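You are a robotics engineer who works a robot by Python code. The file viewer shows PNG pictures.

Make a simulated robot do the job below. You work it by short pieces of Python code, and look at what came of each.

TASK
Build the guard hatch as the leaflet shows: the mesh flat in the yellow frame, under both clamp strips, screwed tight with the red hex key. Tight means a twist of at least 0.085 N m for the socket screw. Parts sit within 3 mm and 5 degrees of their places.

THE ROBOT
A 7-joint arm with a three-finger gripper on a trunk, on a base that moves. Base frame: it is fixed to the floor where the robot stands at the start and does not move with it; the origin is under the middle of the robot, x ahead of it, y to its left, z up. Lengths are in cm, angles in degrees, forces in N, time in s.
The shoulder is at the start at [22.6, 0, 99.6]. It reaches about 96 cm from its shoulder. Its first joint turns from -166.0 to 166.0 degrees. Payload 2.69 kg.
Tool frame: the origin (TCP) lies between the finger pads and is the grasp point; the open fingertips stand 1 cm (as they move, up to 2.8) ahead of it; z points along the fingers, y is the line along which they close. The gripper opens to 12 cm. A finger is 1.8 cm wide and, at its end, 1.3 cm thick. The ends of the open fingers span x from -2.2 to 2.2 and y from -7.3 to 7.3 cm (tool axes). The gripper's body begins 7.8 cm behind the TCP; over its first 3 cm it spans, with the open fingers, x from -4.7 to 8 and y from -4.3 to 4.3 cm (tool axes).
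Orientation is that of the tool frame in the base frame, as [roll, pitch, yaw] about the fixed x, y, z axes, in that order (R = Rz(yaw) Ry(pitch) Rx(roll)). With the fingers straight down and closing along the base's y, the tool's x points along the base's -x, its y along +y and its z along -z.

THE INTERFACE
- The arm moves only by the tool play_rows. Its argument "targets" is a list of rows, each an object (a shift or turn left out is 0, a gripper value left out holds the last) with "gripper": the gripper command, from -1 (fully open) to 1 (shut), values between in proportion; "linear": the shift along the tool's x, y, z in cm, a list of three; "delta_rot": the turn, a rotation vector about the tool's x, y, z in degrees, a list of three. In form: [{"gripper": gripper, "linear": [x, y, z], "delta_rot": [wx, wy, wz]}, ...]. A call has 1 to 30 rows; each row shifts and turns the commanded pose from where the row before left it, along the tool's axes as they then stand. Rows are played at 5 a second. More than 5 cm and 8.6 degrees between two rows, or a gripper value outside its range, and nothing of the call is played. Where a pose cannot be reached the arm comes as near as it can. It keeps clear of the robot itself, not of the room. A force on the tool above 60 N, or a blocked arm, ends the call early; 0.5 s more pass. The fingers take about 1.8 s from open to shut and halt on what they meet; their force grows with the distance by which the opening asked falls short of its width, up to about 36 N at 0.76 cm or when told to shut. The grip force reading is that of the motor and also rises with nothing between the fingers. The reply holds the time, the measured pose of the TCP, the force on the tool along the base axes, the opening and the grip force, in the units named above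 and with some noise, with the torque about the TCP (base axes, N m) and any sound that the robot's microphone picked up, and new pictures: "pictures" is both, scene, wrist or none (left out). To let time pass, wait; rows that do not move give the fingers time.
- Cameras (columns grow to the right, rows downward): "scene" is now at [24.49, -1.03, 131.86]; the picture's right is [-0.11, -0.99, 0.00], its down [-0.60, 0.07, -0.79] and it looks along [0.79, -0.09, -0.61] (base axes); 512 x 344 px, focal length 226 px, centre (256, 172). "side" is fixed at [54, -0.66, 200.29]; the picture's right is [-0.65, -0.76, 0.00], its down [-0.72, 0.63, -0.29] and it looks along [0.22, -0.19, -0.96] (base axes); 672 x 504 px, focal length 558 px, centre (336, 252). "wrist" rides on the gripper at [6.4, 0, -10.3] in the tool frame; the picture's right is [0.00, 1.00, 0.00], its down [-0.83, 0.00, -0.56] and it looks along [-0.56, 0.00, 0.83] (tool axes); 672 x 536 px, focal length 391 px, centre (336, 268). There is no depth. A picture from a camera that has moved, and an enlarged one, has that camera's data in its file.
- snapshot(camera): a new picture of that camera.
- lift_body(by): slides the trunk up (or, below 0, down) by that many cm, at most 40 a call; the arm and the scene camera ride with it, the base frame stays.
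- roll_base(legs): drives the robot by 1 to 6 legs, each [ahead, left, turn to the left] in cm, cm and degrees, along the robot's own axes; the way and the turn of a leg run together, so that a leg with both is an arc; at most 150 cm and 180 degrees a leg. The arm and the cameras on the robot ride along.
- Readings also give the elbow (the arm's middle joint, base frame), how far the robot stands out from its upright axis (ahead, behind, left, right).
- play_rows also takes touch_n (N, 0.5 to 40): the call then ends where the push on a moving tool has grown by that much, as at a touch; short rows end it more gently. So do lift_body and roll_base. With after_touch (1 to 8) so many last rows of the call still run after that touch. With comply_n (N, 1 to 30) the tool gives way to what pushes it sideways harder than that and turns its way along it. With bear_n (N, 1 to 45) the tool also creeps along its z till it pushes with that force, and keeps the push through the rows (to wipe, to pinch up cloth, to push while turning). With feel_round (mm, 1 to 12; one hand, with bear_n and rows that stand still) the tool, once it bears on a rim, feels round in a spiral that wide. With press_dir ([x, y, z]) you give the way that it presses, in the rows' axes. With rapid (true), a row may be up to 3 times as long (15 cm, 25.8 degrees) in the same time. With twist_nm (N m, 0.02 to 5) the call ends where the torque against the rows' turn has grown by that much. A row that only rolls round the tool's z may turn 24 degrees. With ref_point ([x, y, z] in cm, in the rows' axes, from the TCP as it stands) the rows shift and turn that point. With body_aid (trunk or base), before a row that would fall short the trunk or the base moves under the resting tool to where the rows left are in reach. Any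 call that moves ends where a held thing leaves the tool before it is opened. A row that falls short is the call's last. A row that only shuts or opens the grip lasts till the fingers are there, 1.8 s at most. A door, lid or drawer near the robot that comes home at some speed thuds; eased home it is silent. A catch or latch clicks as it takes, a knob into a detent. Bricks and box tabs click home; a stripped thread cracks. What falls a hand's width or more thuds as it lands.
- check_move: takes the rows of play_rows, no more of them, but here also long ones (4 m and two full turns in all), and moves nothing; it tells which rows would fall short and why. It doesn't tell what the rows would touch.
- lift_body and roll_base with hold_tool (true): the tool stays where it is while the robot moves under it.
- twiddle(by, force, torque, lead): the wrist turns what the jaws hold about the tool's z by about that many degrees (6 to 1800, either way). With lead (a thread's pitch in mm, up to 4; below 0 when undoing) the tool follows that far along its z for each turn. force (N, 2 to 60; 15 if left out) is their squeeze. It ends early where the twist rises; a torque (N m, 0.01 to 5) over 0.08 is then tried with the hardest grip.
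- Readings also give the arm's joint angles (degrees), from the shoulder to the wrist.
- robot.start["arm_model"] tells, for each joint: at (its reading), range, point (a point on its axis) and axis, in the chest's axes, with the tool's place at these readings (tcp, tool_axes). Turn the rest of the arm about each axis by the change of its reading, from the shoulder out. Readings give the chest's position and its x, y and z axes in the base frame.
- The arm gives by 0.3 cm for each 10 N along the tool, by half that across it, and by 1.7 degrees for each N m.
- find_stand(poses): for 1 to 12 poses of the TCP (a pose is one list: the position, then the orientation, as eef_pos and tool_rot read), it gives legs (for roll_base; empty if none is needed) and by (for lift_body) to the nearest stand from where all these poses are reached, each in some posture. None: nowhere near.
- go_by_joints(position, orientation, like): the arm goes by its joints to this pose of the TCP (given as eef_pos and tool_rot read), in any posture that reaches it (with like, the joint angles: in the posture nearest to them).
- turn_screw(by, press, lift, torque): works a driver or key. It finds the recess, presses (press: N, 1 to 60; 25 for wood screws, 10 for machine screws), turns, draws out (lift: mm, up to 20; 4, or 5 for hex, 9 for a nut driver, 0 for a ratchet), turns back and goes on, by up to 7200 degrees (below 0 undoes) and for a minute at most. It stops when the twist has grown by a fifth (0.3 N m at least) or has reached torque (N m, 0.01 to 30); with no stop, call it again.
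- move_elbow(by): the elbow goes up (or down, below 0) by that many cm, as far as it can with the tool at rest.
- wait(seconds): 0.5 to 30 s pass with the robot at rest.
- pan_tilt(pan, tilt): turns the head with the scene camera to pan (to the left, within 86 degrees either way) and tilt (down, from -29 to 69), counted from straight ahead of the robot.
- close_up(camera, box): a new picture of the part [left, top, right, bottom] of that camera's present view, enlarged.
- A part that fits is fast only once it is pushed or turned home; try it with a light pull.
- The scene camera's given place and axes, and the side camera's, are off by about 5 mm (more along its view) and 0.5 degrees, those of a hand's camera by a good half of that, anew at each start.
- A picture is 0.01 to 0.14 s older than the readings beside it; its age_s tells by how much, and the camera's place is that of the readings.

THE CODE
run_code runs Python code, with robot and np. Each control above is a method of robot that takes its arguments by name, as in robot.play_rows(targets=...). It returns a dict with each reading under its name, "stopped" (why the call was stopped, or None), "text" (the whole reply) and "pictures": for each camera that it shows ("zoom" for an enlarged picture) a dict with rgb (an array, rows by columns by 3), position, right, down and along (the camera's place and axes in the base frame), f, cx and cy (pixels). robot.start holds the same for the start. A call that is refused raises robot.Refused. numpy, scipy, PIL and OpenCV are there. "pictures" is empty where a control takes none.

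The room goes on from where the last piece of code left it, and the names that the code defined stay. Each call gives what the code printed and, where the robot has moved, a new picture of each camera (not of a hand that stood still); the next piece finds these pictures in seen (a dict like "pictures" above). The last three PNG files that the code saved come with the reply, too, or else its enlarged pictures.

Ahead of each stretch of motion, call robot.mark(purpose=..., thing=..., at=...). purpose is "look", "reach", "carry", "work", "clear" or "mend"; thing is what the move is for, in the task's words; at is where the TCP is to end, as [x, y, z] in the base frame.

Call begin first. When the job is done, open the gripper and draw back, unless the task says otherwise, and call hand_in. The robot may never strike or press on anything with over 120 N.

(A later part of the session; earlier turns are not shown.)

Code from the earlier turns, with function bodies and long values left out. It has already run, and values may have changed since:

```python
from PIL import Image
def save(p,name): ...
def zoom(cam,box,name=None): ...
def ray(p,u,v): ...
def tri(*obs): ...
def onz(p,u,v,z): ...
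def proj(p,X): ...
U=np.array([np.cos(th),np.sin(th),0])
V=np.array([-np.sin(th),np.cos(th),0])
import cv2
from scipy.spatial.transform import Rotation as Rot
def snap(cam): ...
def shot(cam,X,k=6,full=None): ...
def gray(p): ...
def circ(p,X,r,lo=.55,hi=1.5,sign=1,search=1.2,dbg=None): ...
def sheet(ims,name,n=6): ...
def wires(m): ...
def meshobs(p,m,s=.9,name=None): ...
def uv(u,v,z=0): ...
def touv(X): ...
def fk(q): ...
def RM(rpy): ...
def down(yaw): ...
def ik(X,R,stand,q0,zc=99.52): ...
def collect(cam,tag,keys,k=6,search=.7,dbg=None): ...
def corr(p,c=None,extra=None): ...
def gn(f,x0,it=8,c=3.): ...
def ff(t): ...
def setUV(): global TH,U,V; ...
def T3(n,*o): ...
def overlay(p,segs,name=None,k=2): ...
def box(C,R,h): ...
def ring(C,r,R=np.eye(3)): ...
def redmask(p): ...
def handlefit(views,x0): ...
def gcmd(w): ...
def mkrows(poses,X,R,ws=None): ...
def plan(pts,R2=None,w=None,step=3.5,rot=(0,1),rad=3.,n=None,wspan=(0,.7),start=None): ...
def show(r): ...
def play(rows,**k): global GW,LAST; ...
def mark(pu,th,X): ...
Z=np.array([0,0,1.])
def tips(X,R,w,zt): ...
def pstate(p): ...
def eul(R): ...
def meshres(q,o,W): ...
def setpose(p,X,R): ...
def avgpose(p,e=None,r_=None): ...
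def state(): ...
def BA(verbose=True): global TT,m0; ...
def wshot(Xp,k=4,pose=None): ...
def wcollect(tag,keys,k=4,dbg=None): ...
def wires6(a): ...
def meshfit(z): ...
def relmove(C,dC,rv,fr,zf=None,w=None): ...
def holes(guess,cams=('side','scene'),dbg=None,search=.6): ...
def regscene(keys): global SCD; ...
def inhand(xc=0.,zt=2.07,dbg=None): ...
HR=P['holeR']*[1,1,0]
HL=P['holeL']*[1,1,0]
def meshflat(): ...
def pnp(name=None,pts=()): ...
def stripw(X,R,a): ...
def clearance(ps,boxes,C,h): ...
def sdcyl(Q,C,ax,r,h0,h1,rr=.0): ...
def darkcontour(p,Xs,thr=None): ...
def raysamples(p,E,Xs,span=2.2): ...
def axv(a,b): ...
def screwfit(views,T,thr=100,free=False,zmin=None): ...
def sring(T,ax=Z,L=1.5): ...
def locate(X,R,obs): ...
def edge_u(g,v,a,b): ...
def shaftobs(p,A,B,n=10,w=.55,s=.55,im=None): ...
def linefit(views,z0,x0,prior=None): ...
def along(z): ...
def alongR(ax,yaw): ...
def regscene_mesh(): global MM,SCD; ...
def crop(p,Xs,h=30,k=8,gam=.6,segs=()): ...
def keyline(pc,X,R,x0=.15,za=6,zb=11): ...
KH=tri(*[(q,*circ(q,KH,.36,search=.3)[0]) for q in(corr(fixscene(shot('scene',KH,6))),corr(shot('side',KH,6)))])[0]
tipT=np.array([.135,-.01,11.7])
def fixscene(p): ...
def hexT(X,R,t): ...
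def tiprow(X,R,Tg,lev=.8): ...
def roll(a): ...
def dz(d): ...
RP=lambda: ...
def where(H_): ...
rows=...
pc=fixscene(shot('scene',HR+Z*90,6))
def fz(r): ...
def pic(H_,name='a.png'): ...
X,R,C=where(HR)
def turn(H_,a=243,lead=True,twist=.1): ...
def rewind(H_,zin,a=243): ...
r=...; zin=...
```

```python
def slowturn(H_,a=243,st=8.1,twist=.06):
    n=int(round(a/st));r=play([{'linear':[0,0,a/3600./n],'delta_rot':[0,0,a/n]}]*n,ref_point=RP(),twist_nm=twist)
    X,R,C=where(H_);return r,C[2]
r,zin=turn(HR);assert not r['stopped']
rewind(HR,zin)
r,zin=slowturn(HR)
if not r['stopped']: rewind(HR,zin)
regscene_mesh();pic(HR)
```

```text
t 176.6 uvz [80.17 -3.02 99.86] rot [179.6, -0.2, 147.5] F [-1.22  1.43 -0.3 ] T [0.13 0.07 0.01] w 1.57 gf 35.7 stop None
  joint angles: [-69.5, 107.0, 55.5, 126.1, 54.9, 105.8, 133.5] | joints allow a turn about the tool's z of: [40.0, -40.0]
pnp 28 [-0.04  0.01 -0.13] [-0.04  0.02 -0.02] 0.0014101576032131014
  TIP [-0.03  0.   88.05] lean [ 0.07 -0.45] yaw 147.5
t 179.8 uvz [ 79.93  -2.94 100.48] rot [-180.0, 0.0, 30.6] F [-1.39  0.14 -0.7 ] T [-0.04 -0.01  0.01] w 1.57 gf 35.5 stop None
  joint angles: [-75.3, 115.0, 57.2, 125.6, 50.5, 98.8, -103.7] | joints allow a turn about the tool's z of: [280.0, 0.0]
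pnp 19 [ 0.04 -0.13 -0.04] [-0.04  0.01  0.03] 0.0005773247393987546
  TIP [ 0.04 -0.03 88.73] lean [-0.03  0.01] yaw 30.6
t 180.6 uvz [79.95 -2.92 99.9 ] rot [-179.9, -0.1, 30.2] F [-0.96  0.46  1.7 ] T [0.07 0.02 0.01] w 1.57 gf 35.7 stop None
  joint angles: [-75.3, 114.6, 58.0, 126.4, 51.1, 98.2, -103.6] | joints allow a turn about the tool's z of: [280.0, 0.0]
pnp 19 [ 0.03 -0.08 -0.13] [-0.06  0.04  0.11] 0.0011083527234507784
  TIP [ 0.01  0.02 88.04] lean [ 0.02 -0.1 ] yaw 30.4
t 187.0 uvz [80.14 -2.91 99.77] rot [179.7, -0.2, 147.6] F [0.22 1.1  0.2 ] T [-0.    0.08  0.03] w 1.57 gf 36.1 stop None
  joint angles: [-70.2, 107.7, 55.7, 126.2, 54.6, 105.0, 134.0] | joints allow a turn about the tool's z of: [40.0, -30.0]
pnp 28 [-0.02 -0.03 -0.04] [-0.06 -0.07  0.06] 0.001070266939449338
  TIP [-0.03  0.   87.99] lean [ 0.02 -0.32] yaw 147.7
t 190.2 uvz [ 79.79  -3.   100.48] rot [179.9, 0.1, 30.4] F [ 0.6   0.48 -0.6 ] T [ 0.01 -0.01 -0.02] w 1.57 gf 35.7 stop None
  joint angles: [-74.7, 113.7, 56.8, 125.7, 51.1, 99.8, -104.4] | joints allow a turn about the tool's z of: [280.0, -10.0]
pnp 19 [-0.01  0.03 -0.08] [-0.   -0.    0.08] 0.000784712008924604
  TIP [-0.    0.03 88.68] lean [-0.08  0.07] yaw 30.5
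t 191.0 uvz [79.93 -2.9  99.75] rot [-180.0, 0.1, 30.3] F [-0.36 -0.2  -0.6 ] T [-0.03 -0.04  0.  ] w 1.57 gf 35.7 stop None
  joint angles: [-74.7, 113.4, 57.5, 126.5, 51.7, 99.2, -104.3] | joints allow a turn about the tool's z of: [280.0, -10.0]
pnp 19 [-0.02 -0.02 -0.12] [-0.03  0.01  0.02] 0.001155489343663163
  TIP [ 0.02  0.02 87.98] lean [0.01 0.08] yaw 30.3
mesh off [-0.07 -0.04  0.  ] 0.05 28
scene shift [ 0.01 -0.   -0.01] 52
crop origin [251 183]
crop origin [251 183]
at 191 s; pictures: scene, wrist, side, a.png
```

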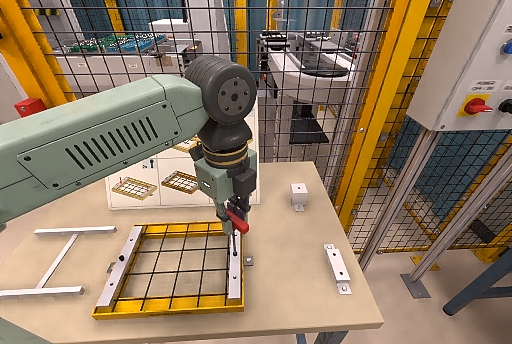

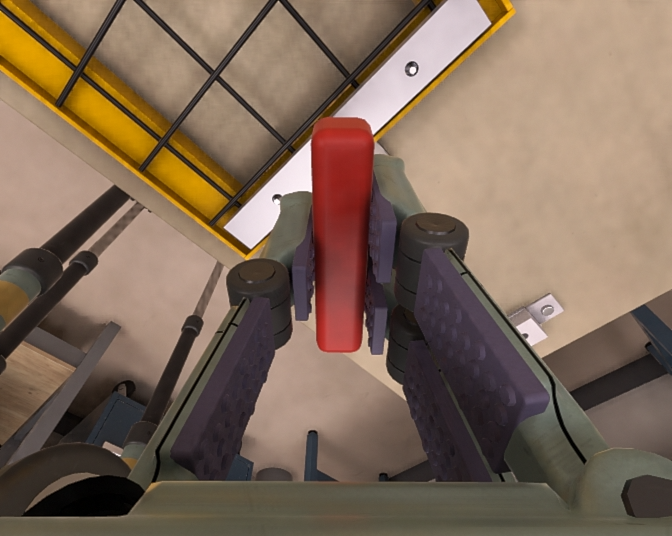

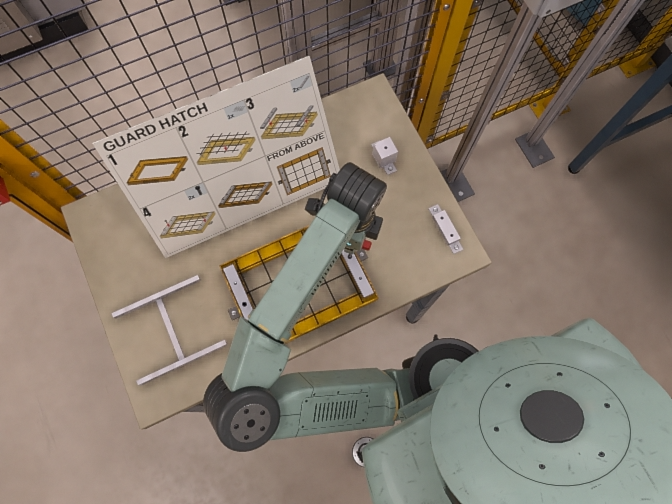

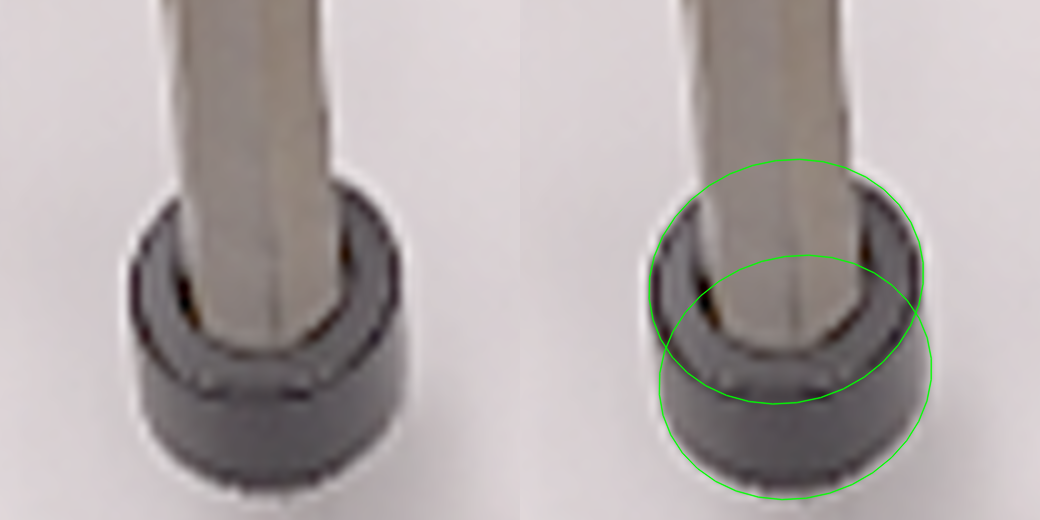

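```python
r,zin=slowturn(HR,180,6.,.07)
pic(HR)
```

```text
t 197.0 uvz [79.93 -2.87 99.71] rot [-179.9, 0.2, -113.5] F [1.03 0.39 0.  ] T [-0.01 -0.2   0.03] w 1.57 gf 35.8 stop stopped in row 25: the torque grew by the amount asked; the commanded pose is now the measured one
  joint angles: [-71.2, 108.2, 55.8, 126.5, 54.3, 104.3, 35.8] | joints allow a turn about the tool's z of: [140.0, -30.0] | stopped in row 25: the torque grew by the amount asked; the commanded pose is now the measured one
pnp 19 [-0.03  0.15 -0.02] [-0.23 -0.1  -0.06] 0.005469094527176033
  TIP [-0.03  0.04 87.95] lean [-0.28  0.01] yaw -113.5
crop origin [251 183]
crop origin [251 183]
at 197 s; pictures: scene, wrist, side, a.png
```

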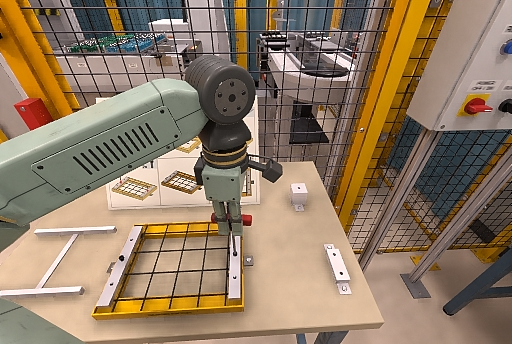

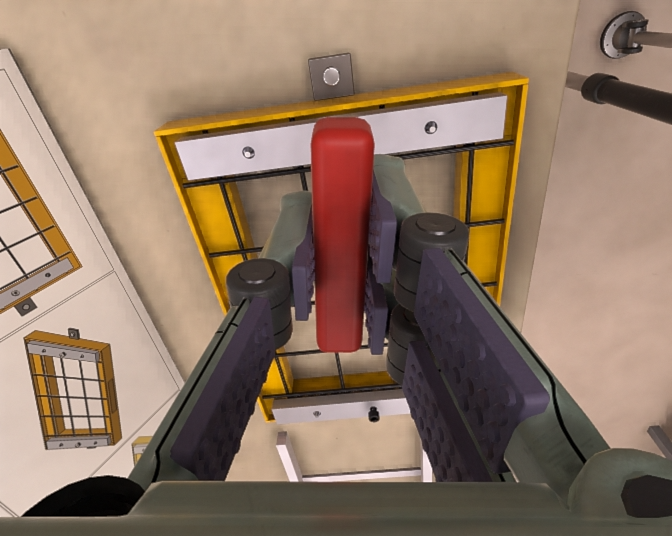

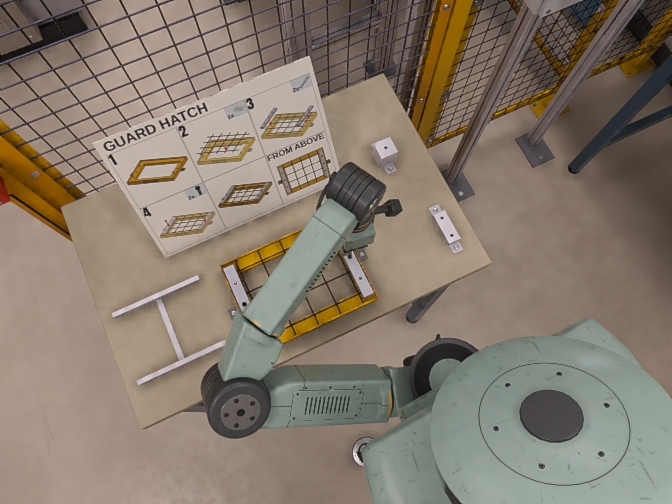

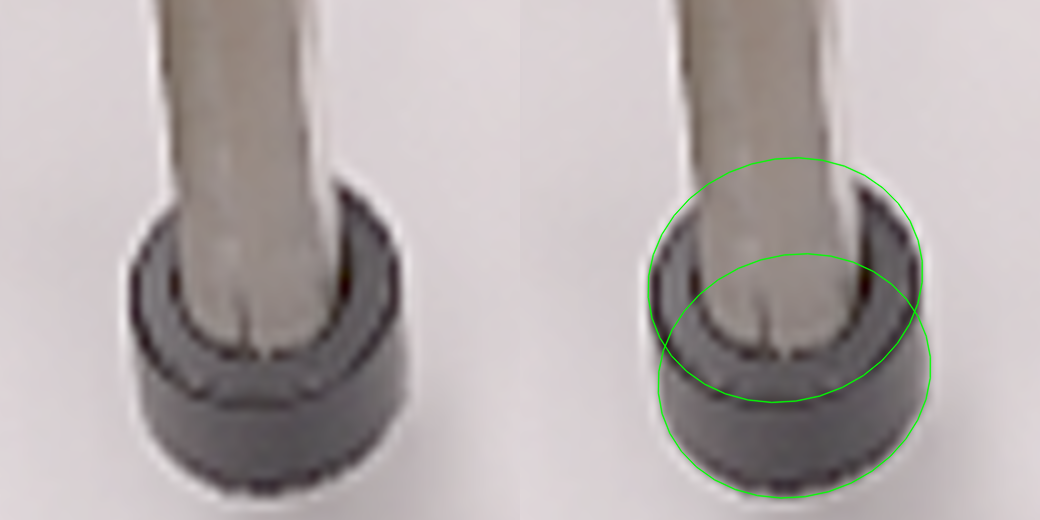

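```python
def tighten(goal=.15,n=8):
    for i in range(n):
        r=play([{'delta_rot':[0,0,1.5]}]*4,ref_point=RP(),twist_nm=.16)
        if r['stopped'] or r['wrist_torque'][2]>=goal: break
    return r
r=tighten();X,R,C=where(HR)
```

```text
t 198.1 uvz [79.99 -2.88 99.71] rot [179.8, 0.3, -119.4] F [-0.05  0.19  0.4 ] T [-0.   -0.02  0.03] w 1.57 gf 36.1 stop None
  joint angles: [-70.1, 106.9, 55.4, 126.3, 54.8, 105.7, 40.8] | joints allow a turn about the tool's z of: [130.0, -40.0]
t 199.1 uvz [79.96 -2.89 99.71] rot [179.9, 0.3, -125.3] F [ 0.07  0.12 -0.1 ] T [0.05 0.   0.07] w 1.57 gf 35.6 stop None
  joint angles: [-71.5, 108.8, 56.0, 126.3, 54.0, 103.8, 48.0] | joints allow a turn about the tool's z of: [130.0, -30.0]
t 200.2 uvz [79.96 -2.89 99.71] rot [-179.9, 0.3, -131.5] F [-0.41 -0.01  0.6 ] T [-0.01 -0.03  0.08] w 1.57 gf 35.7 stop None
  joint angles: [-70.4, 107.3, 55.3, 126.4, 54.7, 105.2, 53.2] | joints allow a turn about the tool's z of: [120.0, -30.0]
t 201.2 uvz [79.96 -2.89 99.71] rot [-179.9, 0.2, -137.6] F [0.59 0.89 0.8 ] T [0.03 0.01 0.12] w 1.57 gf 36.1 stop None
  joint angles: [-71.8, 109.1, 56.1, 126.5, 54.0, 103.3, 60.5] | joints allow a turn about the tool's z of: [120.0, -30.0]
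t 202.3 uvz [79.97 -2.9  99.71] rot [-180.0, 0.3, -143.4] F [ 0.42 -0.4   0.4 ] T [-0.03  0.06  0.14] w 1.57 gf 35.7 stop None
  joint angles: [-70.8, 107.8, 55.6, 126.5, 54.6, 104.6, 65.4] | joints allow a turn about the tool's z of: [110.0, -30.0]
t 203.3 uvz [79.98 -2.91 99.7 ] rot [180.0, 0.4, -149.5] F [ 0.81 -0.3   0.1 ] T [-0.01 -0.13  0.14] w 1.57 gf 35.9 stop None
  joint angles: [-69.8, 106.5, 55.1, 126.5, 55.2, 106.0, 70.4] | joints allow a turn about the tool's z of: [100.0, -40.0]
t 204.3 uvz [80.09 -2.78 99.66] rot [179.9, 0.2, -155.5] F [-0.35 -0.61 -1.  ] T [0.   0.   0.15] w 1.57 gf 35.8 stop None
  joint angles: [-71.2, 108.5, 56.0, 126.4, 54.3, 104.0, 77.9] | joints allow a turn about the tool's z of: [100.0, -30.0]
pnp 32 [-0.04  0.   -0.01] [-0.01 -0.03  0.06] 0.0013625768439795571
  TIP [-0.02 -0.01 87.94] lean [-0.12 -0.27] yaw -155.4
at 204 s; pictures: scene, wrist, side
```

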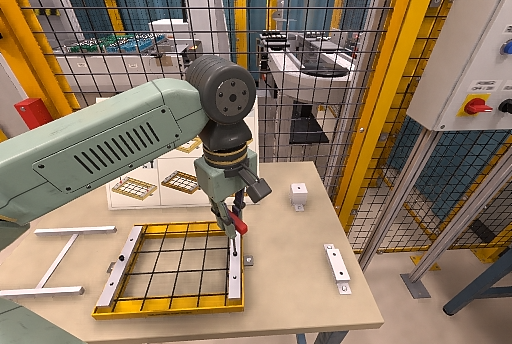

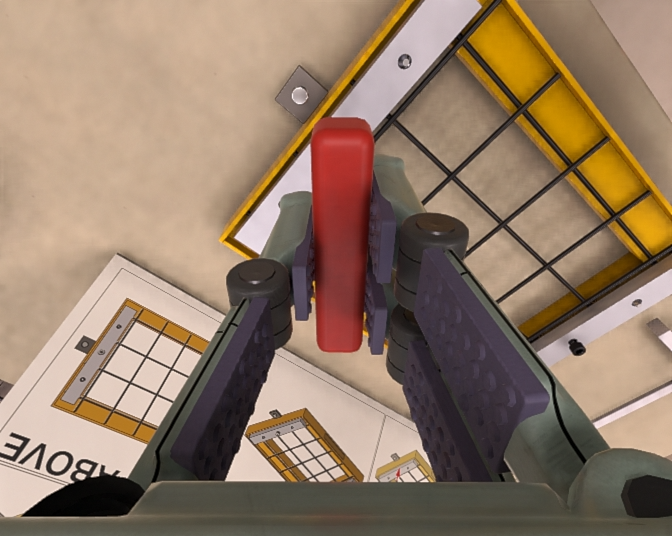

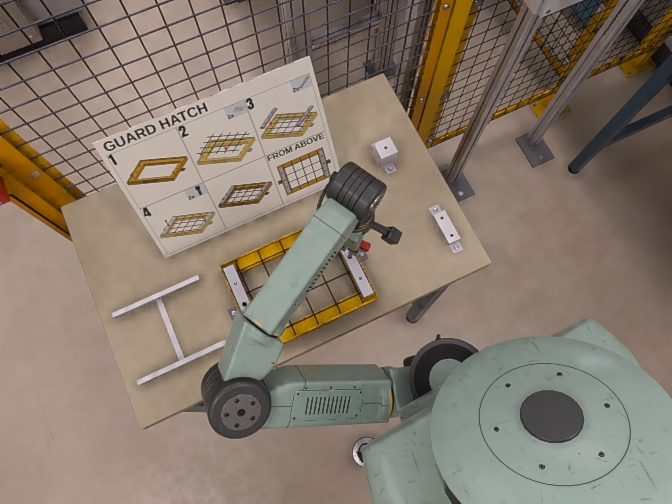

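```python
def topview(p,C,h=.8,n=400,gam=.4):
    a=np.linspace(h,-h,n);Gd=C+a[:,None,None]*U+a[None,:,None]*V;q=proj(corr(p),Gd.reshape(-1,3)).reshape(n,n,2)-.5
    im=cv2.remap(np.ascontiguousarray(p['rgb']),q[...,0].astype('f4'),q[...,1].astype('f4'),cv2.INTER_CUBIC);return ((im/255.)**gam*255).astype('uint8')
ims=[topview(p,HL+Z*88.7) for p in(wshot(HL+Z*88.7,6,(X,R)),fixscene(shot('scene',HL+Z*88.7,6)),shot('side',HL+Z*88.7,6))];im2=[i.copy() for i in ims]
for im in im2:
    an=np.radians(np.arange(6)*60+7.6-TH);cv2.polylines(im,[np.c_[200-np.sin(an)*75,200-np.cos(an)*75].astype('i4')],True,(0,255,0),1)
sheet(ims+im2,'a.png',3)
```

```text
at 204 s; pictures: a.png
```

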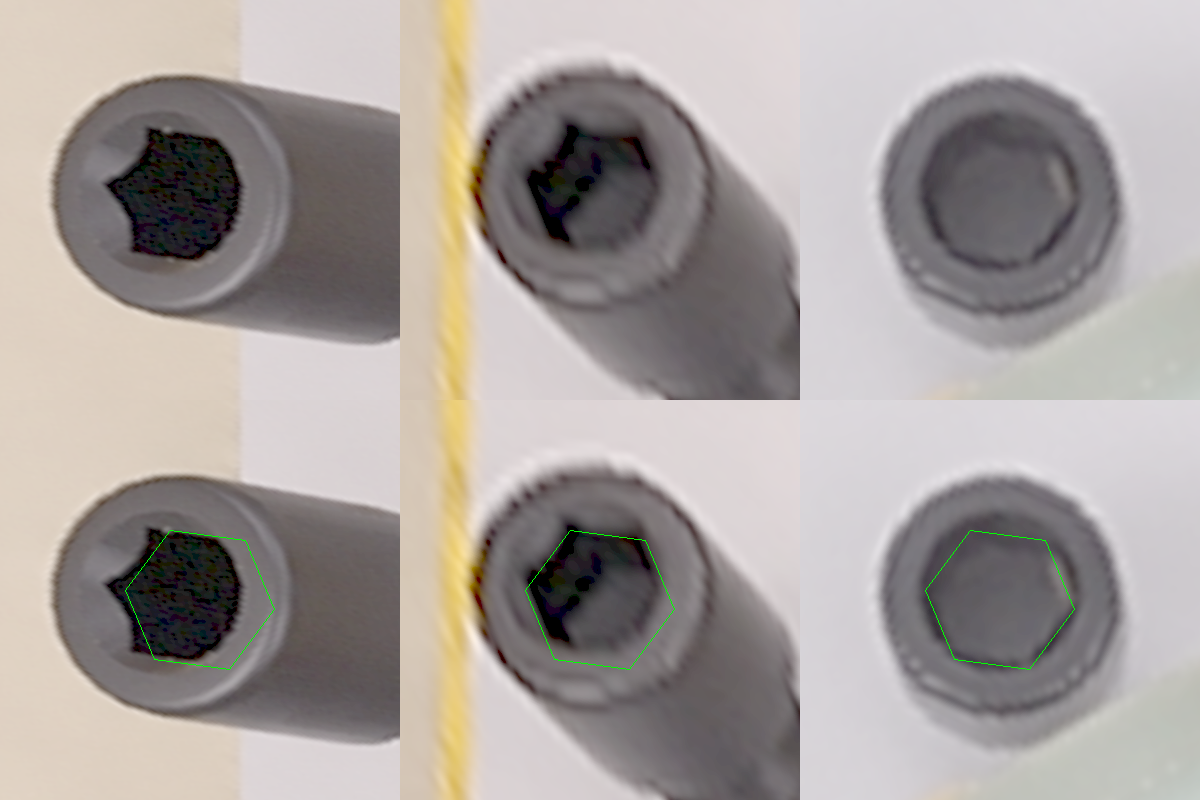

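```python
def tippath(X,R,pts,dyaw,n,rot=(.1,.97),rad=1.2):
    C=X+R@tipT;_,ps=plan(pts,n=n,rad=rad,start=(C,R));t=np.clip((np.arange(1,n+1)/n-rot[0])/(rot[1]-rot[0]),0,1);a=.07
    k=np.where(t<a,t*t/(2*a),np.where(t>1-a,1-a-(1-t)**2/(2*a),t-a/2))/(1-a);y0=eul(R)[2];tl=Rot.from_matrix(R@down(y0).T).as_rotvec();out=[]
    for (c,_),b in zip(ps,k):
        Rn=Rot.from_rotvec(tl*(1-b)).as_matrix()@down(y0+1.5+(dyaw-1.5)*b);out.append((c-Rn@tipT,Rn))
    return mkrows(out,X,R),out
rows,ps=tippath(X,R,[C*[1,1,0]+Z*91.5,HL+Z*91.5,HL+Z*89.25],37.6-eul(R)[2],29,rot=(.12,.99))
print(max(np.linalg.norm(d['delta_rot']) for d in rows),[(round((x+r_@tipT)[2],2),round(eul(r_)[2],1)) for x,r_ in ps[:6]])
t_=robot.check_move(targets=rows)['text'];print(t_);assert 'every row' in t_
mark('carry','red hex key',HL+Z*100.5)
r=play(rows);X,R,C=where(HL)
assert not r['stopped'] and np.linalg.norm((C-HL)[:2])<.4
mark('work','socket screw',HL+Z*99.65)
row=tiprow(X,R,HL+U*.02+V*.01+Z*88.9);row['delta_rot'][2]=float(eul(R)[2]-37.6)
r=play([row,dz(.12),dz(.15),dz(.15),dz(.12)],ref_point=RP(),touch_n=8);X,R,C=where(HL);pic(HL)
```

```text
8.163450342629908 [(np.float64(88.05), np.float64(-153.9)), (np.float64(88.37), np.float64(-153.9)), (np.float64(88.9), np.float64(-153.9)), (np.float64(89.64), np.float64(-153.3)), (np.float64(90.59), np.float64(-148.6)), (np.float64(91.31), np.float64(-140.6))]
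every row is in reach
t 210.4 uvz [ 80.01  20.76 101.08] rot [-179.9, 0.1, 37.3] F [-0.04 -0.22  0.2 ] T [ 0.01 -0.02 -0.04] w 1.57 gf 36.2 stop None
  joint angles: [-98.2, 111.8, 65.1, 109.2, 60.3, 104.4, -69.2] | joints allow a turn about the tool's z of: [240.0, 0.0]
pnp 27 [ 0.02 -0.   -0.07] [-0.05  0.01  0.02] 0.0014196461038298303
  TIP [ 0.1  -0.03 89.27] lean [0.11 0.04] yaw 37.4
t 211.7 uvz [ 79.95  20.88 100.15] rot [-179.9, 0.1, 37.7] F [-0.44  0.09  2.  ] T [0.01 0.02 0.02] w 1.57 gf 36.3 stop None
  joint angles: [-98.6, 111.2, 65.8, 110.2, 60.9, 103.7, -69.6] | joints allow a turn about the tool's z of: [240.0, 0.0]
pnp 28 [ 0.07 -0.01 -0.02] [-0.05  0.05  0.05] 0.00227493001750296
  TIP [ 0.02  0.03 88.44] lean [0.12 0.09] yaw 37.8
crop origin [266 178]
crop origin [266 178]
at 212 s; pictures: scene, wrist, side, a.png
```

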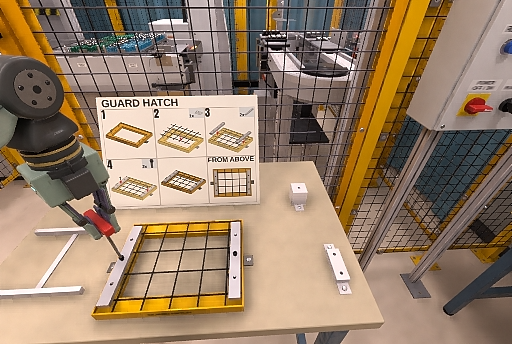

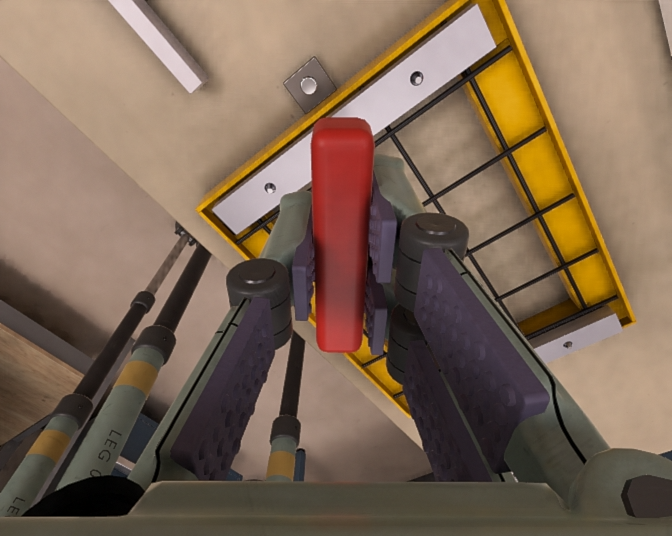

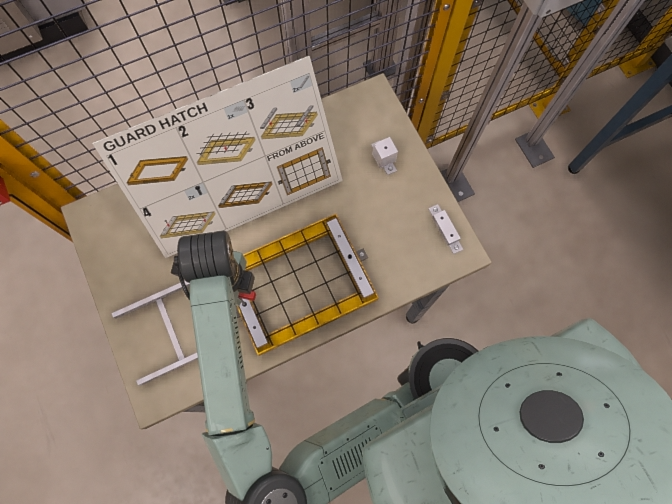

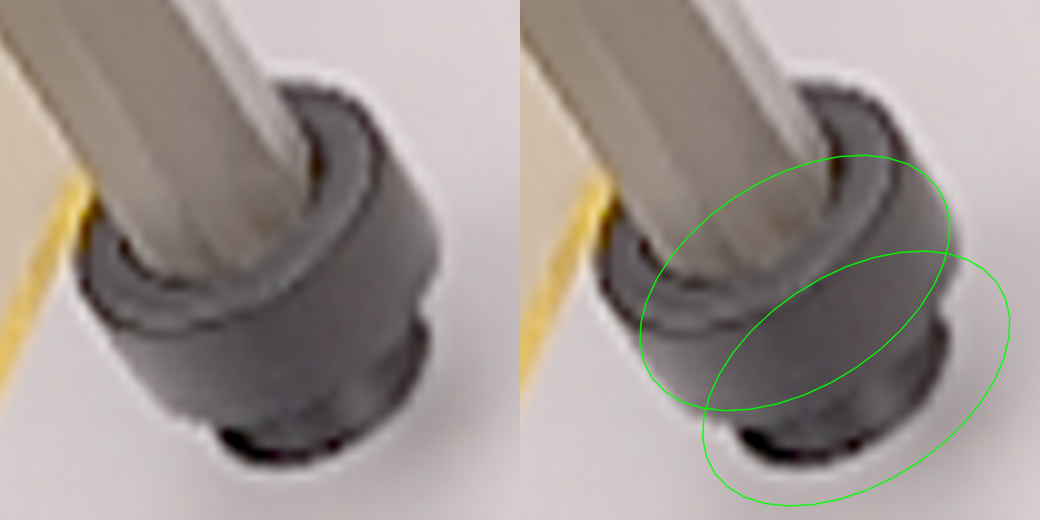

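```python
rows=[{'linear':[0,0,.1],'delta_rot':[0,0,4.]}]+[{'delta_rot':[0,0,10.]}]*8+roll(122)
print(robot.check_move(targets=rows+roll(-243),ref_point=RP())['text'])
r=play(rows,ref_point=RP(),twist_nm=.08);X,R,C=where(HL);assert not r['stopped']
zin=C[2];rewind(HL,zin)
for i in range(2):
    r,zin=turn(HL);assert not r['stopped']
    rewind(HL,zin)
regscene_mesh();pic(HL)
```

```text
every row is in reach
t 215.3 uvz [ 80.06  21.   100.15] rot [-179.9, -0.3, -168.6] F [ 0.   -1.14  2.4 ] T [-0.05  0.01 -0.01] w 1.57 gf 36.0 stop None
  joint angles: [-97.2, 108.6, 64.7, 109.8, 62.7, 105.9, 135.7] | joints allow a turn about the tool's z of: [40.0, -20.0]
pnp 30 [-0.02  0.01 -0.07] [ 0.02 -0.15  0.02] 0.0016020743915102532
  TIP [-0.02 -0.01 88.38] lean [0.05 0.12] yaw -168.6
t 218.5 uvz [ 79.93  20.92 100.69] rot [-179.9, 0.0, 74.7] F [-0.07 -0.12 -0.5 ] T [0.   0.   0.03] w 1.57 gf 35.8 stop None
  joint angles: [-98.4, 111.2, 65.4, 109.8, 60.9, 104.1, -106.5] | joints allow a turn about the tool's z of: [280.0, 0.0]
pnp 15 [ 0.09 -0.06 -0.08] [-0.    0.02 -0.09] 0.003310105649393158
  TIP [ 0.02  0.09 88.9 ] lean [ 0.04 -0.03] yaw 74.6
t 219.4 uvz [ 79.99  20.71 100.11] rot [-179.9, -0.3, 74.4] F [-0.41  1.86  0.4 ] T [ 0.08 -0.03 -0.03] w 1.57 gf 35.5 stop None
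  joint angles: [-98.4, 110.9, 65.8, 110.5, 61.3, 103.6, -106.7] | joints allow a turn about the tool's z of: [280.0, -10.0]
pnp 15 [-0.    0.04 -0.  ] [-0.15 -0.12  0.  ] 0.003093894942558073
  TIP [-0.01  0.01 88.39] lean [-0.04 -0.14] yaw 74.4
t 222.5 uvz [ 80.19  20.97 100.15] rot [179.8, 0.0, -168.6] F [0.93 1.5  0.2 ] T [0.21 0.05 0.02] w 1.57 gf 36.2 stop None
  joint angles: [-97.1, 108.2, 64.3, 110.2, 63.2, 106.1, 135.2] | joints allow a turn about the tool's z of: [40.0, -20.0]
pnp 28 [-0.08 -0.02 -0.12] [-0.05 -0.18  0.18] 0.0019508645197992003
  TIP [-0.02 -0.02 88.33] lean [-0.1  -0.15] yaw -168.4
t 225.7 uvz [ 80.1   20.73 100.79] rot [179.9, 0.0, 74.2] F [ 0.97  0.99 -0.6 ] T [ 0.01  0.05 -0.03] w 1.57 gf 35.4 stop None
  joint angles: [-98.2, 110.9, 64.9, 109.9, 60.9, 104.4, -106.6] | joints allow a turn about the tool's z of: [280.0, 0.0]
pnp 14 [-0.06  0.01 -0.1 ] [-0.02  0.01  0.04] 0.001484809031414791
  TIP [ 0.02 -0.07 88.94] lean [-0.12  0.02] yaw 74.3
t 226.7 uvz [ 79.92  20.81 100.12] rot [179.8, 0.0, 74.4] F [0.38 0.52 0.1 ] T [ 0.02 -0.01  0.01] w 1.57 gf 35.8 stop None
  joint angles: [-98.5, 110.5, 65.4, 110.6, 61.4, 103.8, -106.7] | joints allow a turn about the tool's z of: [280.0, -10.0]
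pnp 13 [ 0.   -0.01 -0.03] [-0.07 -0.01  0.04] 0.0013729497973544724
  TIP [-0.    0.02 88.36] lean [-0.21  0.03] yaw 74.4
t 229.6 uvz [ 80.16  21.03 100.02] rot [-179.8, -0.3, -168.3] F [-0.3  -0.81  0.5 ] T [-0.06 -0.02  0.01] w 1.57 gf 36.3 stop None
  joint angles: [-96.9, 108.2, 64.4, 109.7, 62.9, 106.4, 135.2] | joints allow a turn about the tool's z of: [40.0, -20.0]
pnp 29 [-0.01  0.02 -0.11] [ 0.04 -0.11  0.18] 0.001984918928237763
  TIP [-0.02 -0.01 88.26] lean [0.15 0.23] yaw -168.1
t 232.8 uvz [ 79.98  20.75 100.87] rot [-180.0, 0.0, 74.4] F [-0.71  0.32 -0.6 ] T [ 0.01 -0.01  0.  ] w 1.57 gf 36.1 stop None
  joint angles: [-99.0, 112.6, 65.8, 109.6, 59.9, 103.2, -105.7] | joints allow a turn about the tool's z of: [280.0, 0.0]
pnp 15 [ 0.02 -0.03 -0.07] [ 0.04 -0.    0.03] 0.0024036533032711915
  TIP [-0.04  0.03 89.03] lean [-0.03 -0.09] yaw 74.4
t 233.7 uvz [80.09 20.77 99.97] rot [179.8, -0.1, 74.3] F [0.2  0.78 1.  ] T [ 0.1  -0.07  0.01] w 1.57 gf 36.1 stop None
  joint angles: [-99.1, 112.1, 66.4, 110.6, 60.5, 102.4, -105.8] | joints allow a turn about the tool's z of: [280.0, 0.0]
pnp 13 [-0.09  0.02 -0.01] [-0.    0.13 -0.04] 0.0011099069885487367
  TIP [ 0.01  0.02 88.26] lean [-0.03 -0.15] yaw 74.3
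mesh off [-0.07 -0.04  0.  ] 0.05 57
scene shift [ 0. -0. -0.] 55
crop origin [266 178]
crop origin [266 178]
at 234 s; pictures: scene, wrist, side, a.png
```

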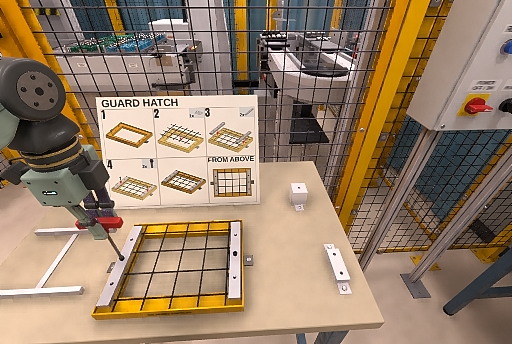

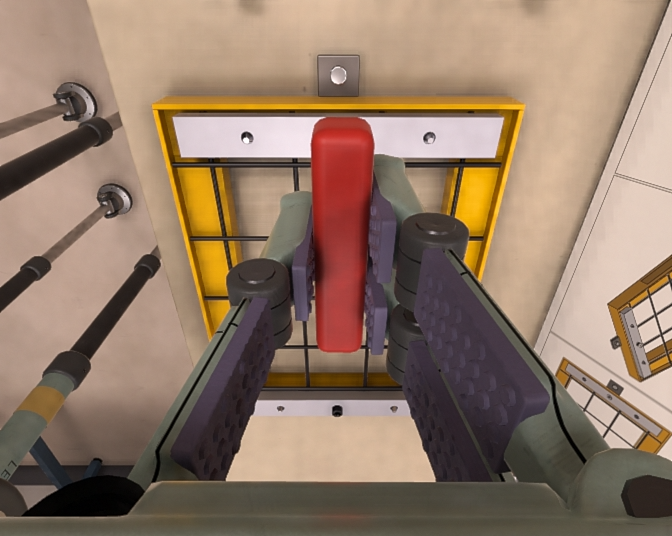

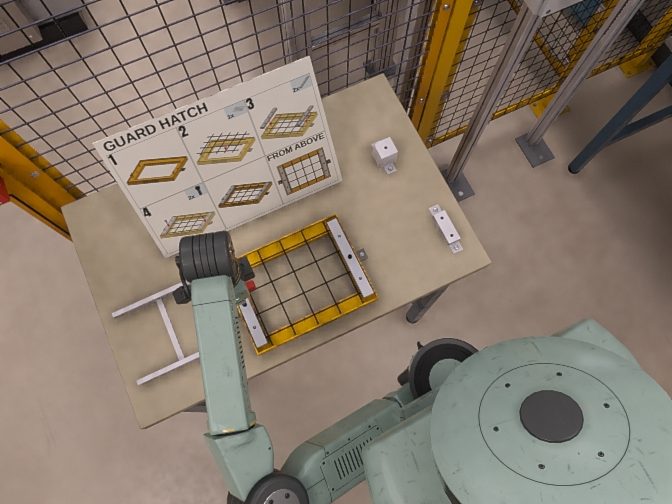

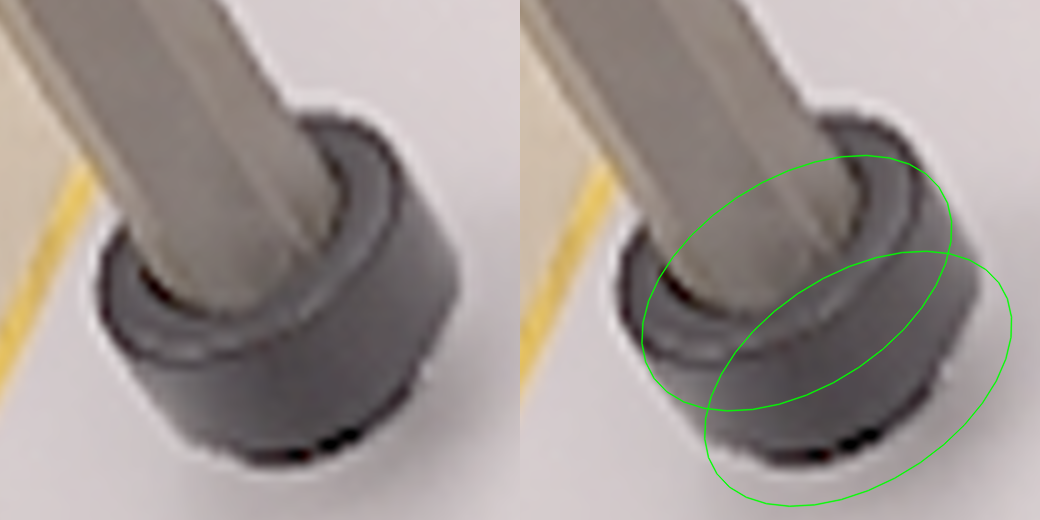

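```python
for i in range(4):
    r,zin=turn(HL,twist=.07)
    if r['stopped']: break
    rewind(HL,zin)
if not r['stopped']: r,zin=slowturn(HL,210,7.,.07)
pic(HL)
```

```text
t 236.6 uvz [80.25 21.   99.85] rot [-179.9, -0.3, -168.9] F [0.59 1.62 2.5 ] T [ 0.12 -0.05 -0.02] w 1.57 gf 35.7 stop None
  joint angles: [-96.8, 108.1, 64.5, 109.8, 63.1, 106.5, 135.6] | joints allow a turn about the tool's z of: [40.0, -20.0]
pnp 28 [-0.03 -0.01 -0.  ] [ 0.1  -0.12  0.12] 0.001821600776797161
  TIP [-0.02 -0.01 88.17] lean [0.21 0.08] yaw -168.8
t 239.9 uvz [ 79.88  20.86 100.46] rot [179.9, 0.2, 74.4] F [ 0.33  0.3  -0.3 ] T [ 0.01 -0.03 -0.02] w 1.57 gf 35.8 stop None
  joint angles: [-98.9, 112.0, 65.8, 109.7, 60.2, 103.2, -105.8] | joints allow a turn about the tool's z of: [280.0, 0.0]
pnp 15 [ 0.07 -0.05 -0.04] [-0.01  0.04  0.04] 0.0021404096320571213
  TIP [ 0.04  0.01 88.78] lean [-0.09  0.21] yaw 74.4
t 241.1 uvz [79.97 20.81 99.84] rot [-179.8, -0.3, 74.2] F [ 0.07  1.26 -0.6 ] T [0.2  0.07 0.01] w 1.57 gf 35.7 stop None
  joint angles: [-98.8, 112.0, 66.5, 110.6, 60.8, 102.7, -106.1] | joints allow a turn about the tool's z of: [280.0, 0.0]
pnp 15 [ 0.07 -0.08  0.03] [-0.07  0.05  0.04] 0.002289985076348953
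  TIP [ 0.    0.01 88.19] lean [ 0.16 -0.26] yaw 74.3
t 244.0 uvz [80.21 21.1  99.86] rot [180.0, -0.3, -168.6] F [-1.14 -0.    0.6 ] T [-0.01 -0.03 -0.02] w 1.57 gf 35.9 stop None
  joint angles: [-96.8, 108.1, 64.6, 109.9, 63.2, 106.5, 135.3] | joints allow a turn about the tool's z of: [40.0, -20.0]
pnp 26 [-0.04 -0.11 -0.08] [ 0.05 -0.03  0.05] 0.0016027225816808155
  TIP [-0.02 -0.01 88.11] lean [0.32 0.03] yaw -168.5
t 247.4 uvz [ 80.03  20.75 100.49] rot [-179.8, 0.1, 74.6] F [-0.09 -0.44 -0.2 ] T [-0.04 -0.02 -0.01] w 1.57 gf 36.4 stop None
  joint angles: [-98.7, 112.0, 66.0, 109.8, 60.3, 103.3, -106.1] | joints allow a turn about the tool's z of: [280.0, 0.0]
pnp 17 [ 0.03  0.03 -0.01] [-0.06 -0.   -0.1 ] 0.0018143702157900066
  TIP [-0.02 -0.01 88.78] lean [0.15 0.13] yaw 74.5
t 248.2 uvz [80.11 20.77 99.88] rot [-179.8, 0.1, 74.5] F [-0.34  0.84  0.  ] T [ 0.04  0.01 -0.01] w 1.57 gf 35.5 stop None
  joint angles: [-98.8, 111.6, 66.6, 110.5, 60.8, 102.7, -106.1] | joints allow a turn about the tool's z of: [280.0, 0.0]
pnp 15 [-0.02 -0.05 -0.06] [0.02 0.03 0.03] 0.0026358050318933124
  TIP [ 0.    0.01 88.14] lean [0.17 0.02] yaw 74.5
t 251.3 uvz [80.12 21.16 99.8 ] rot [-179.7, 0.0, -168.4] F [ 0.2  -0.36  0.4 ] T [-0.04 -0.03  0.  ] w 1.57 gf 35.8 stop None
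  joint angles: [-97.2, 107.9, 64.5, 110.2, 63.2, 106.1, 135.2] | joints allow a turn about the tool's z of: [40.0, -20.0]
pnp 28 [-0.08 -0.1  -0.07] [ 0.05 -0.08  0.05] 0.0015788705637604927
  TIP [-0.01 -0.01 88.05] lean [-0.11  0.21] yaw -168.3
t 254.6 uvz [ 80.06  20.79 100.46] rot [-180.0, 0.0, 74.3] F [-0.91 -0.46 -0.1 ] T [ 0.02 -0.   -0.02] w 1.57 gf 35.8 stop None
  joint angles: [-98.7, 112.0, 65.9, 109.9, 60.4, 103.3, -106.1] | joints allow a turn about the tool's z of: [280.0, 0.0]
pnp 12 [ 0.02 -0.04  0.01] [-0.01  0.1   0.03] 0.0008133040227906729
  TIP [ 0.02  0.02 88.73] lean [ 0.05 -0.03] yaw 74.4
t 255.4 uvz [80.03 20.62 99.89] rot [179.6, -0.3, 74.3] F [0.98 0.58 0.4 ] T [ 0.11 -0.14  0.03] w 1.57 gf 36.0 stop None
  joint angles: [-99.2, 111.5, 66.2, 111.1, 61.1, 102.4, -106.2] | joints allow a turn about the tool's z of: [280.0, 0.0]
pnp 17 [-0.05  0.04 -0.12] [-0.02  0.02 -0.01] 0.0028918767068191187
  TIP [-0.    0.02 88.06] lean [-0.32 -0.26] yaw 74.3
t 258.4 uvz [80.1  20.87 99.86] rot [179.7, 0.5, -168.8] F [-0.38  1.76  2.2 ] T [ 0.1  -0.05  0.  ] w 1.57 gf 36.3 stop None
  joint angles: [-97.4, 108.2, 64.4, 110.9, 63.5, 105.7, 135.3] | joints allow a turn about the tool's z of: [40.0, -20.0]
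pnp 28 [-0.04 -0.04 -0.12] [ 0.01 -0.03  0.06] 0.0013389812531583445
  TIP [-0.01 -0.01 87.98] lean [-0.32 -0.52] yaw -168.7
t 261.6 uvz [ 79.98  20.69 100.36] rot [180.0, 0.0, 74.4] F [-0.67 -0.19 -0.8 ] T [0.03 0.01 0.01] w 1.57 gf 36.1 stop None
  joint angles: [-99.0, 111.9, 65.9, 110.4, 60.4, 103.0, -106.2] | joints allow a turn about the tool's z of: [280.0, 0.0]
pnp 15 [-0.02  0.   -0.05] [-0.04 -0.03  0.02] 0.0019953115101003505
  TIP [-0.1  -0.09 88.58] lean [-0.06 -0.01] yaw 74.5
t 262.5 uvz [80.08 20.84 99.8 ] rot [-179.9, 0.0, 74.3] F [ 0.26  0.18 -0.7 ] T [ 0.03  0.06 -0.03] w 1.57 gf 35.9 stop None
  joint angles: [-98.9, 111.6, 66.6, 110.6, 60.9, 102.6, -105.9] | joints allow a turn about the tool's z of: [280.0, 0.0]
pnp 17 [ 0.01 -0.05 -0.11] [-0.06 -0.01 -0.  ] 0.003237789106154132
  TIP [ 0.    0.02 88.06] lean [0.06 0.04] yaw 74.2
t 268.1 uvz [80.1  21.15 99.78] rot [179.4, -0.1, -95.4] F [-0.75  0.1   0.3 ] T [ 0.02  0.01 -0.03] w 1.57 gf 35.8 stop stopped in row 25: the torque grew by the amount asked; the commanded pose is now the measured one
  joint angles: [-97.2, 108.6, 65.3, 109.9, 62.8, 105.8, 62.7] | joints allow a turn about the tool's z of: [110.0, -20.0] | stopped in row 25: the torque grew by the amount asked; the commanded pose is now the measured one
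pnp 11 [-0.02 -0.04 -0.04] [-0.01 -0.02 -0.02] 0.0010020114667819158
  TIP [ 0.03 -0.02 87.98] lean [0.55 0.3 ] yaw -95.5
crop origin [261 180]
crop origin [261 180]
at 268 s; pictures: scene, wrist, side, a.png
```

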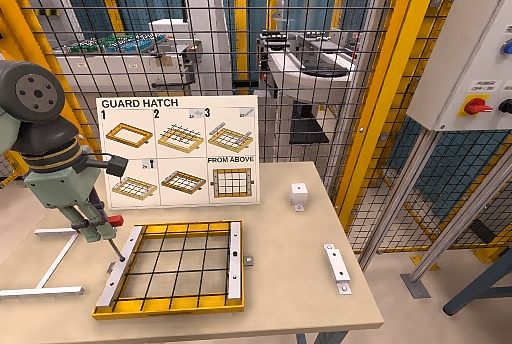

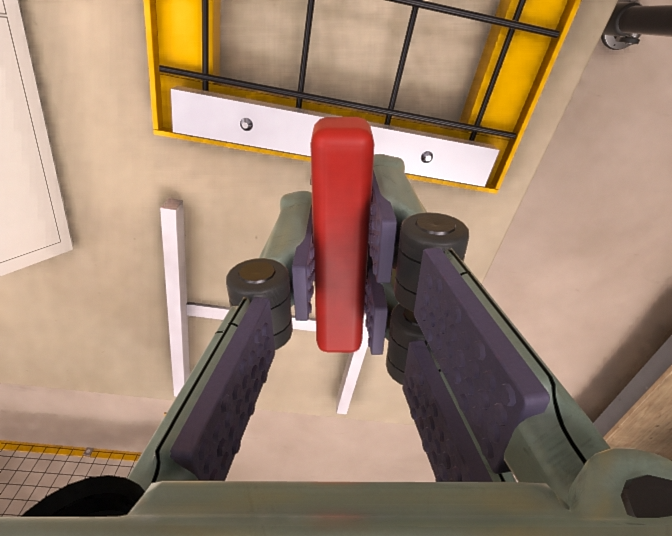

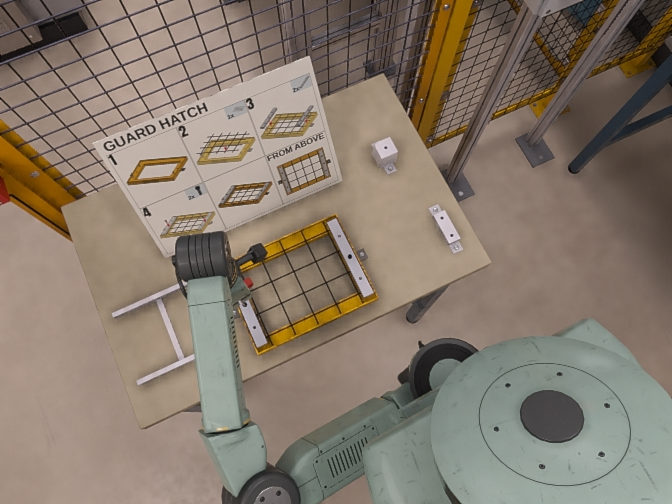

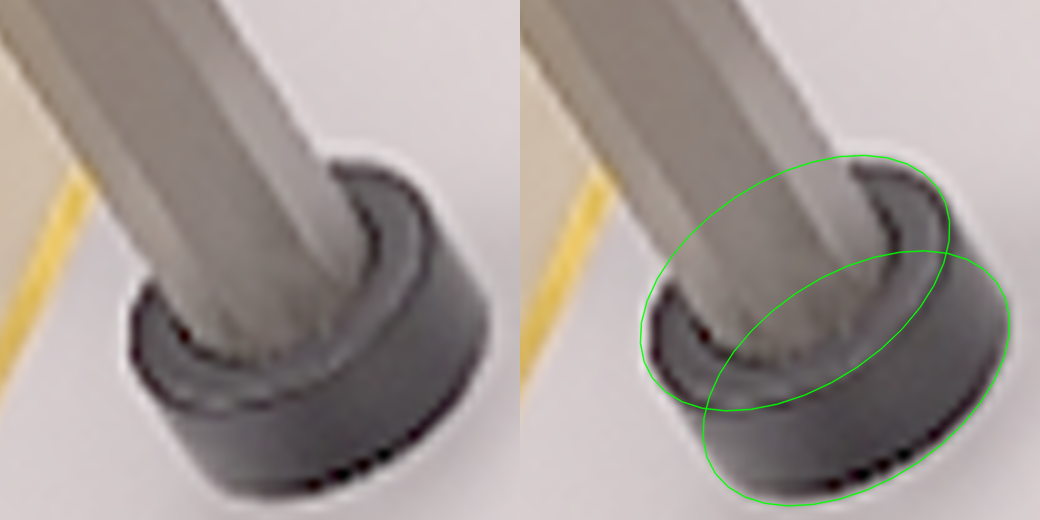

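```python
r=play([{'linear':[0,0,.005],'delta_rot':[0,0,3.]}]*8,ref_point=RP(),twist_nm=.2)
if not r['stopped'] and r['wrist_torque'][2]<.15: r=tighten(.15,5)
X,R,C=where(HL)
```

```text
t 271.3 uvz [80.08 21.13 99.77] rot [179.9, -0.2, -119.5] F [0.07 0.12 2.6 ] T [0.03 0.02 0.14] w 1.57 gf 35.7 stop None
  joint angles: [-97.0, 107.7, 64.7, 110.2, 63.5, 106.3, 86.1] | joints allow a turn about the tool's z of: [90.0, -20.0]
t 272.4 uvz [80.12 21.12 99.77] rot [179.8, -0.2, -125.5] F [-0.33  0.43  3.3 ] T [-0.    0.01  0.14] w 1.57 gf 36.2 stop None
  joint angles: [-98.0, 110.3, 66.3, 110.1, 61.8, 104.0, 93.5] | joints allow a turn about the tool's z of: [80.0, -10.0]
t 273.7 uvz [80.12 21.11 99.77] rot [179.7, -0.2, -131.4] F [-0.07 -0.12  2.1 ] T [ 0.03 -0.1   0.11] w 1.57 gf 35.6 stop None
  joint angles: [-97.5, 109.2, 65.6, 110.1, 62.5, 105.0, 98.8] | joints allow a turn about the tool's z of: [70.0, -20.0]
t 274.8 uvz [80.24 21.07 99.71] rot [179.7, -0.7, -137.7] F [-0.81 -0.43  1.9 ] T [0.06 0.03 0.16] w 1.57 gf 36.5 stop None
  joint angles: [-96.7, 108.0, 65.1, 109.6, 63.0, 106.3, 104.7] | joints allow a turn about the tool's z of: [70.0, -20.0]
pnp 16 [-0.05  0.09 -0.03] [ 0.02 -0.    0.06] 0.0007120855748392607
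  TIP [-0.   -0.04 87.97] lean [0.66 0.44] yaw -137.6
at 275 s; pictures: scene, wrist, side
```

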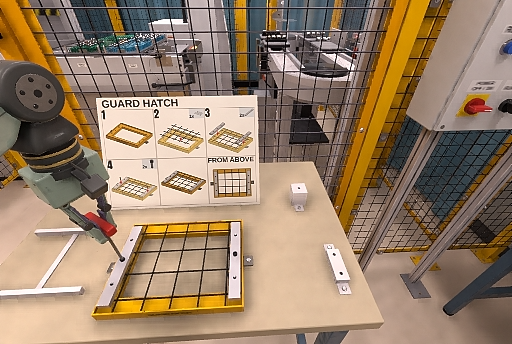

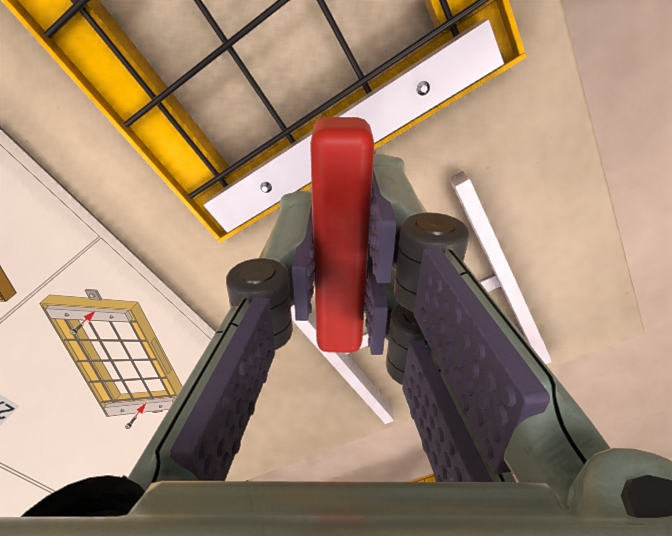

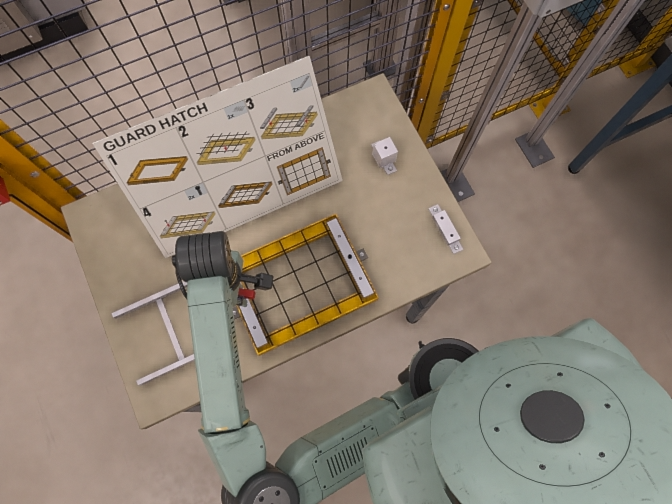

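```python
K0=KH*[1,1,0]
rows,ps=tippath(X,R,[C*[1,1,0]+Z*92,K0+Z*92,K0+Z*90.3],TH-90-eul(R)[2],22,rot=(.15,.85))
t_=robot.check_move(targets=rows)['text'];print(t_);assert 'every row' in t_
mark('carry','red hex key',K0+Z*96.9)
r=play(rows)
X,R=state();C=X+R@tipT;print(touv(C)-touv(K0),eul(R))
regscene_mesh()
pc=fixscene(shot('scene',K0+Z*92,6));pd=shot('side',K0+Z*92,6)
Image.fromarray(np.vstack([np.hstack([crop(p,K0+Z*90,segs=s_) for p in(pc,pd)]) for s_ in((),[hexT(X,R,tipT),ring(KH,.36)])])).save('a.png')
pk=wshot(KH,3,(X,R));overlay(pk,box(KH-Z*2.4,RM([0,0,TH]),[2.05,2.05,2.4]),'b.png')
```

```text
every row is in reach
t 279.5 uvz [ 98.37 -20.4  102.01] rot [-179.6, 0.1, -105.6] F [ 0.64  0.69 -0.4 ] T [ 0.02 -0.04 -0.01] w 1.57 gf 35.8 stop None
  joint angles: [-28.1, 115.4, 76.5, 86.4, 65.0, 103.6, 29.1] | joints allow a turn about the tool's z of: [140.0, -200.0]
[-0.07  0.01 90.33] [-179.66    0.02 -105.66]
mesh off [-0.07 -0.03  0.  ] 0.06 27
scene shift [0.   0.   0.01] 11
crop origin [236 183]
crop origin [299 241]
crop origin [236 183]
crop origin [299 241]
at 280 s; pictures: scene, wrist, side, a.png, b.png
```

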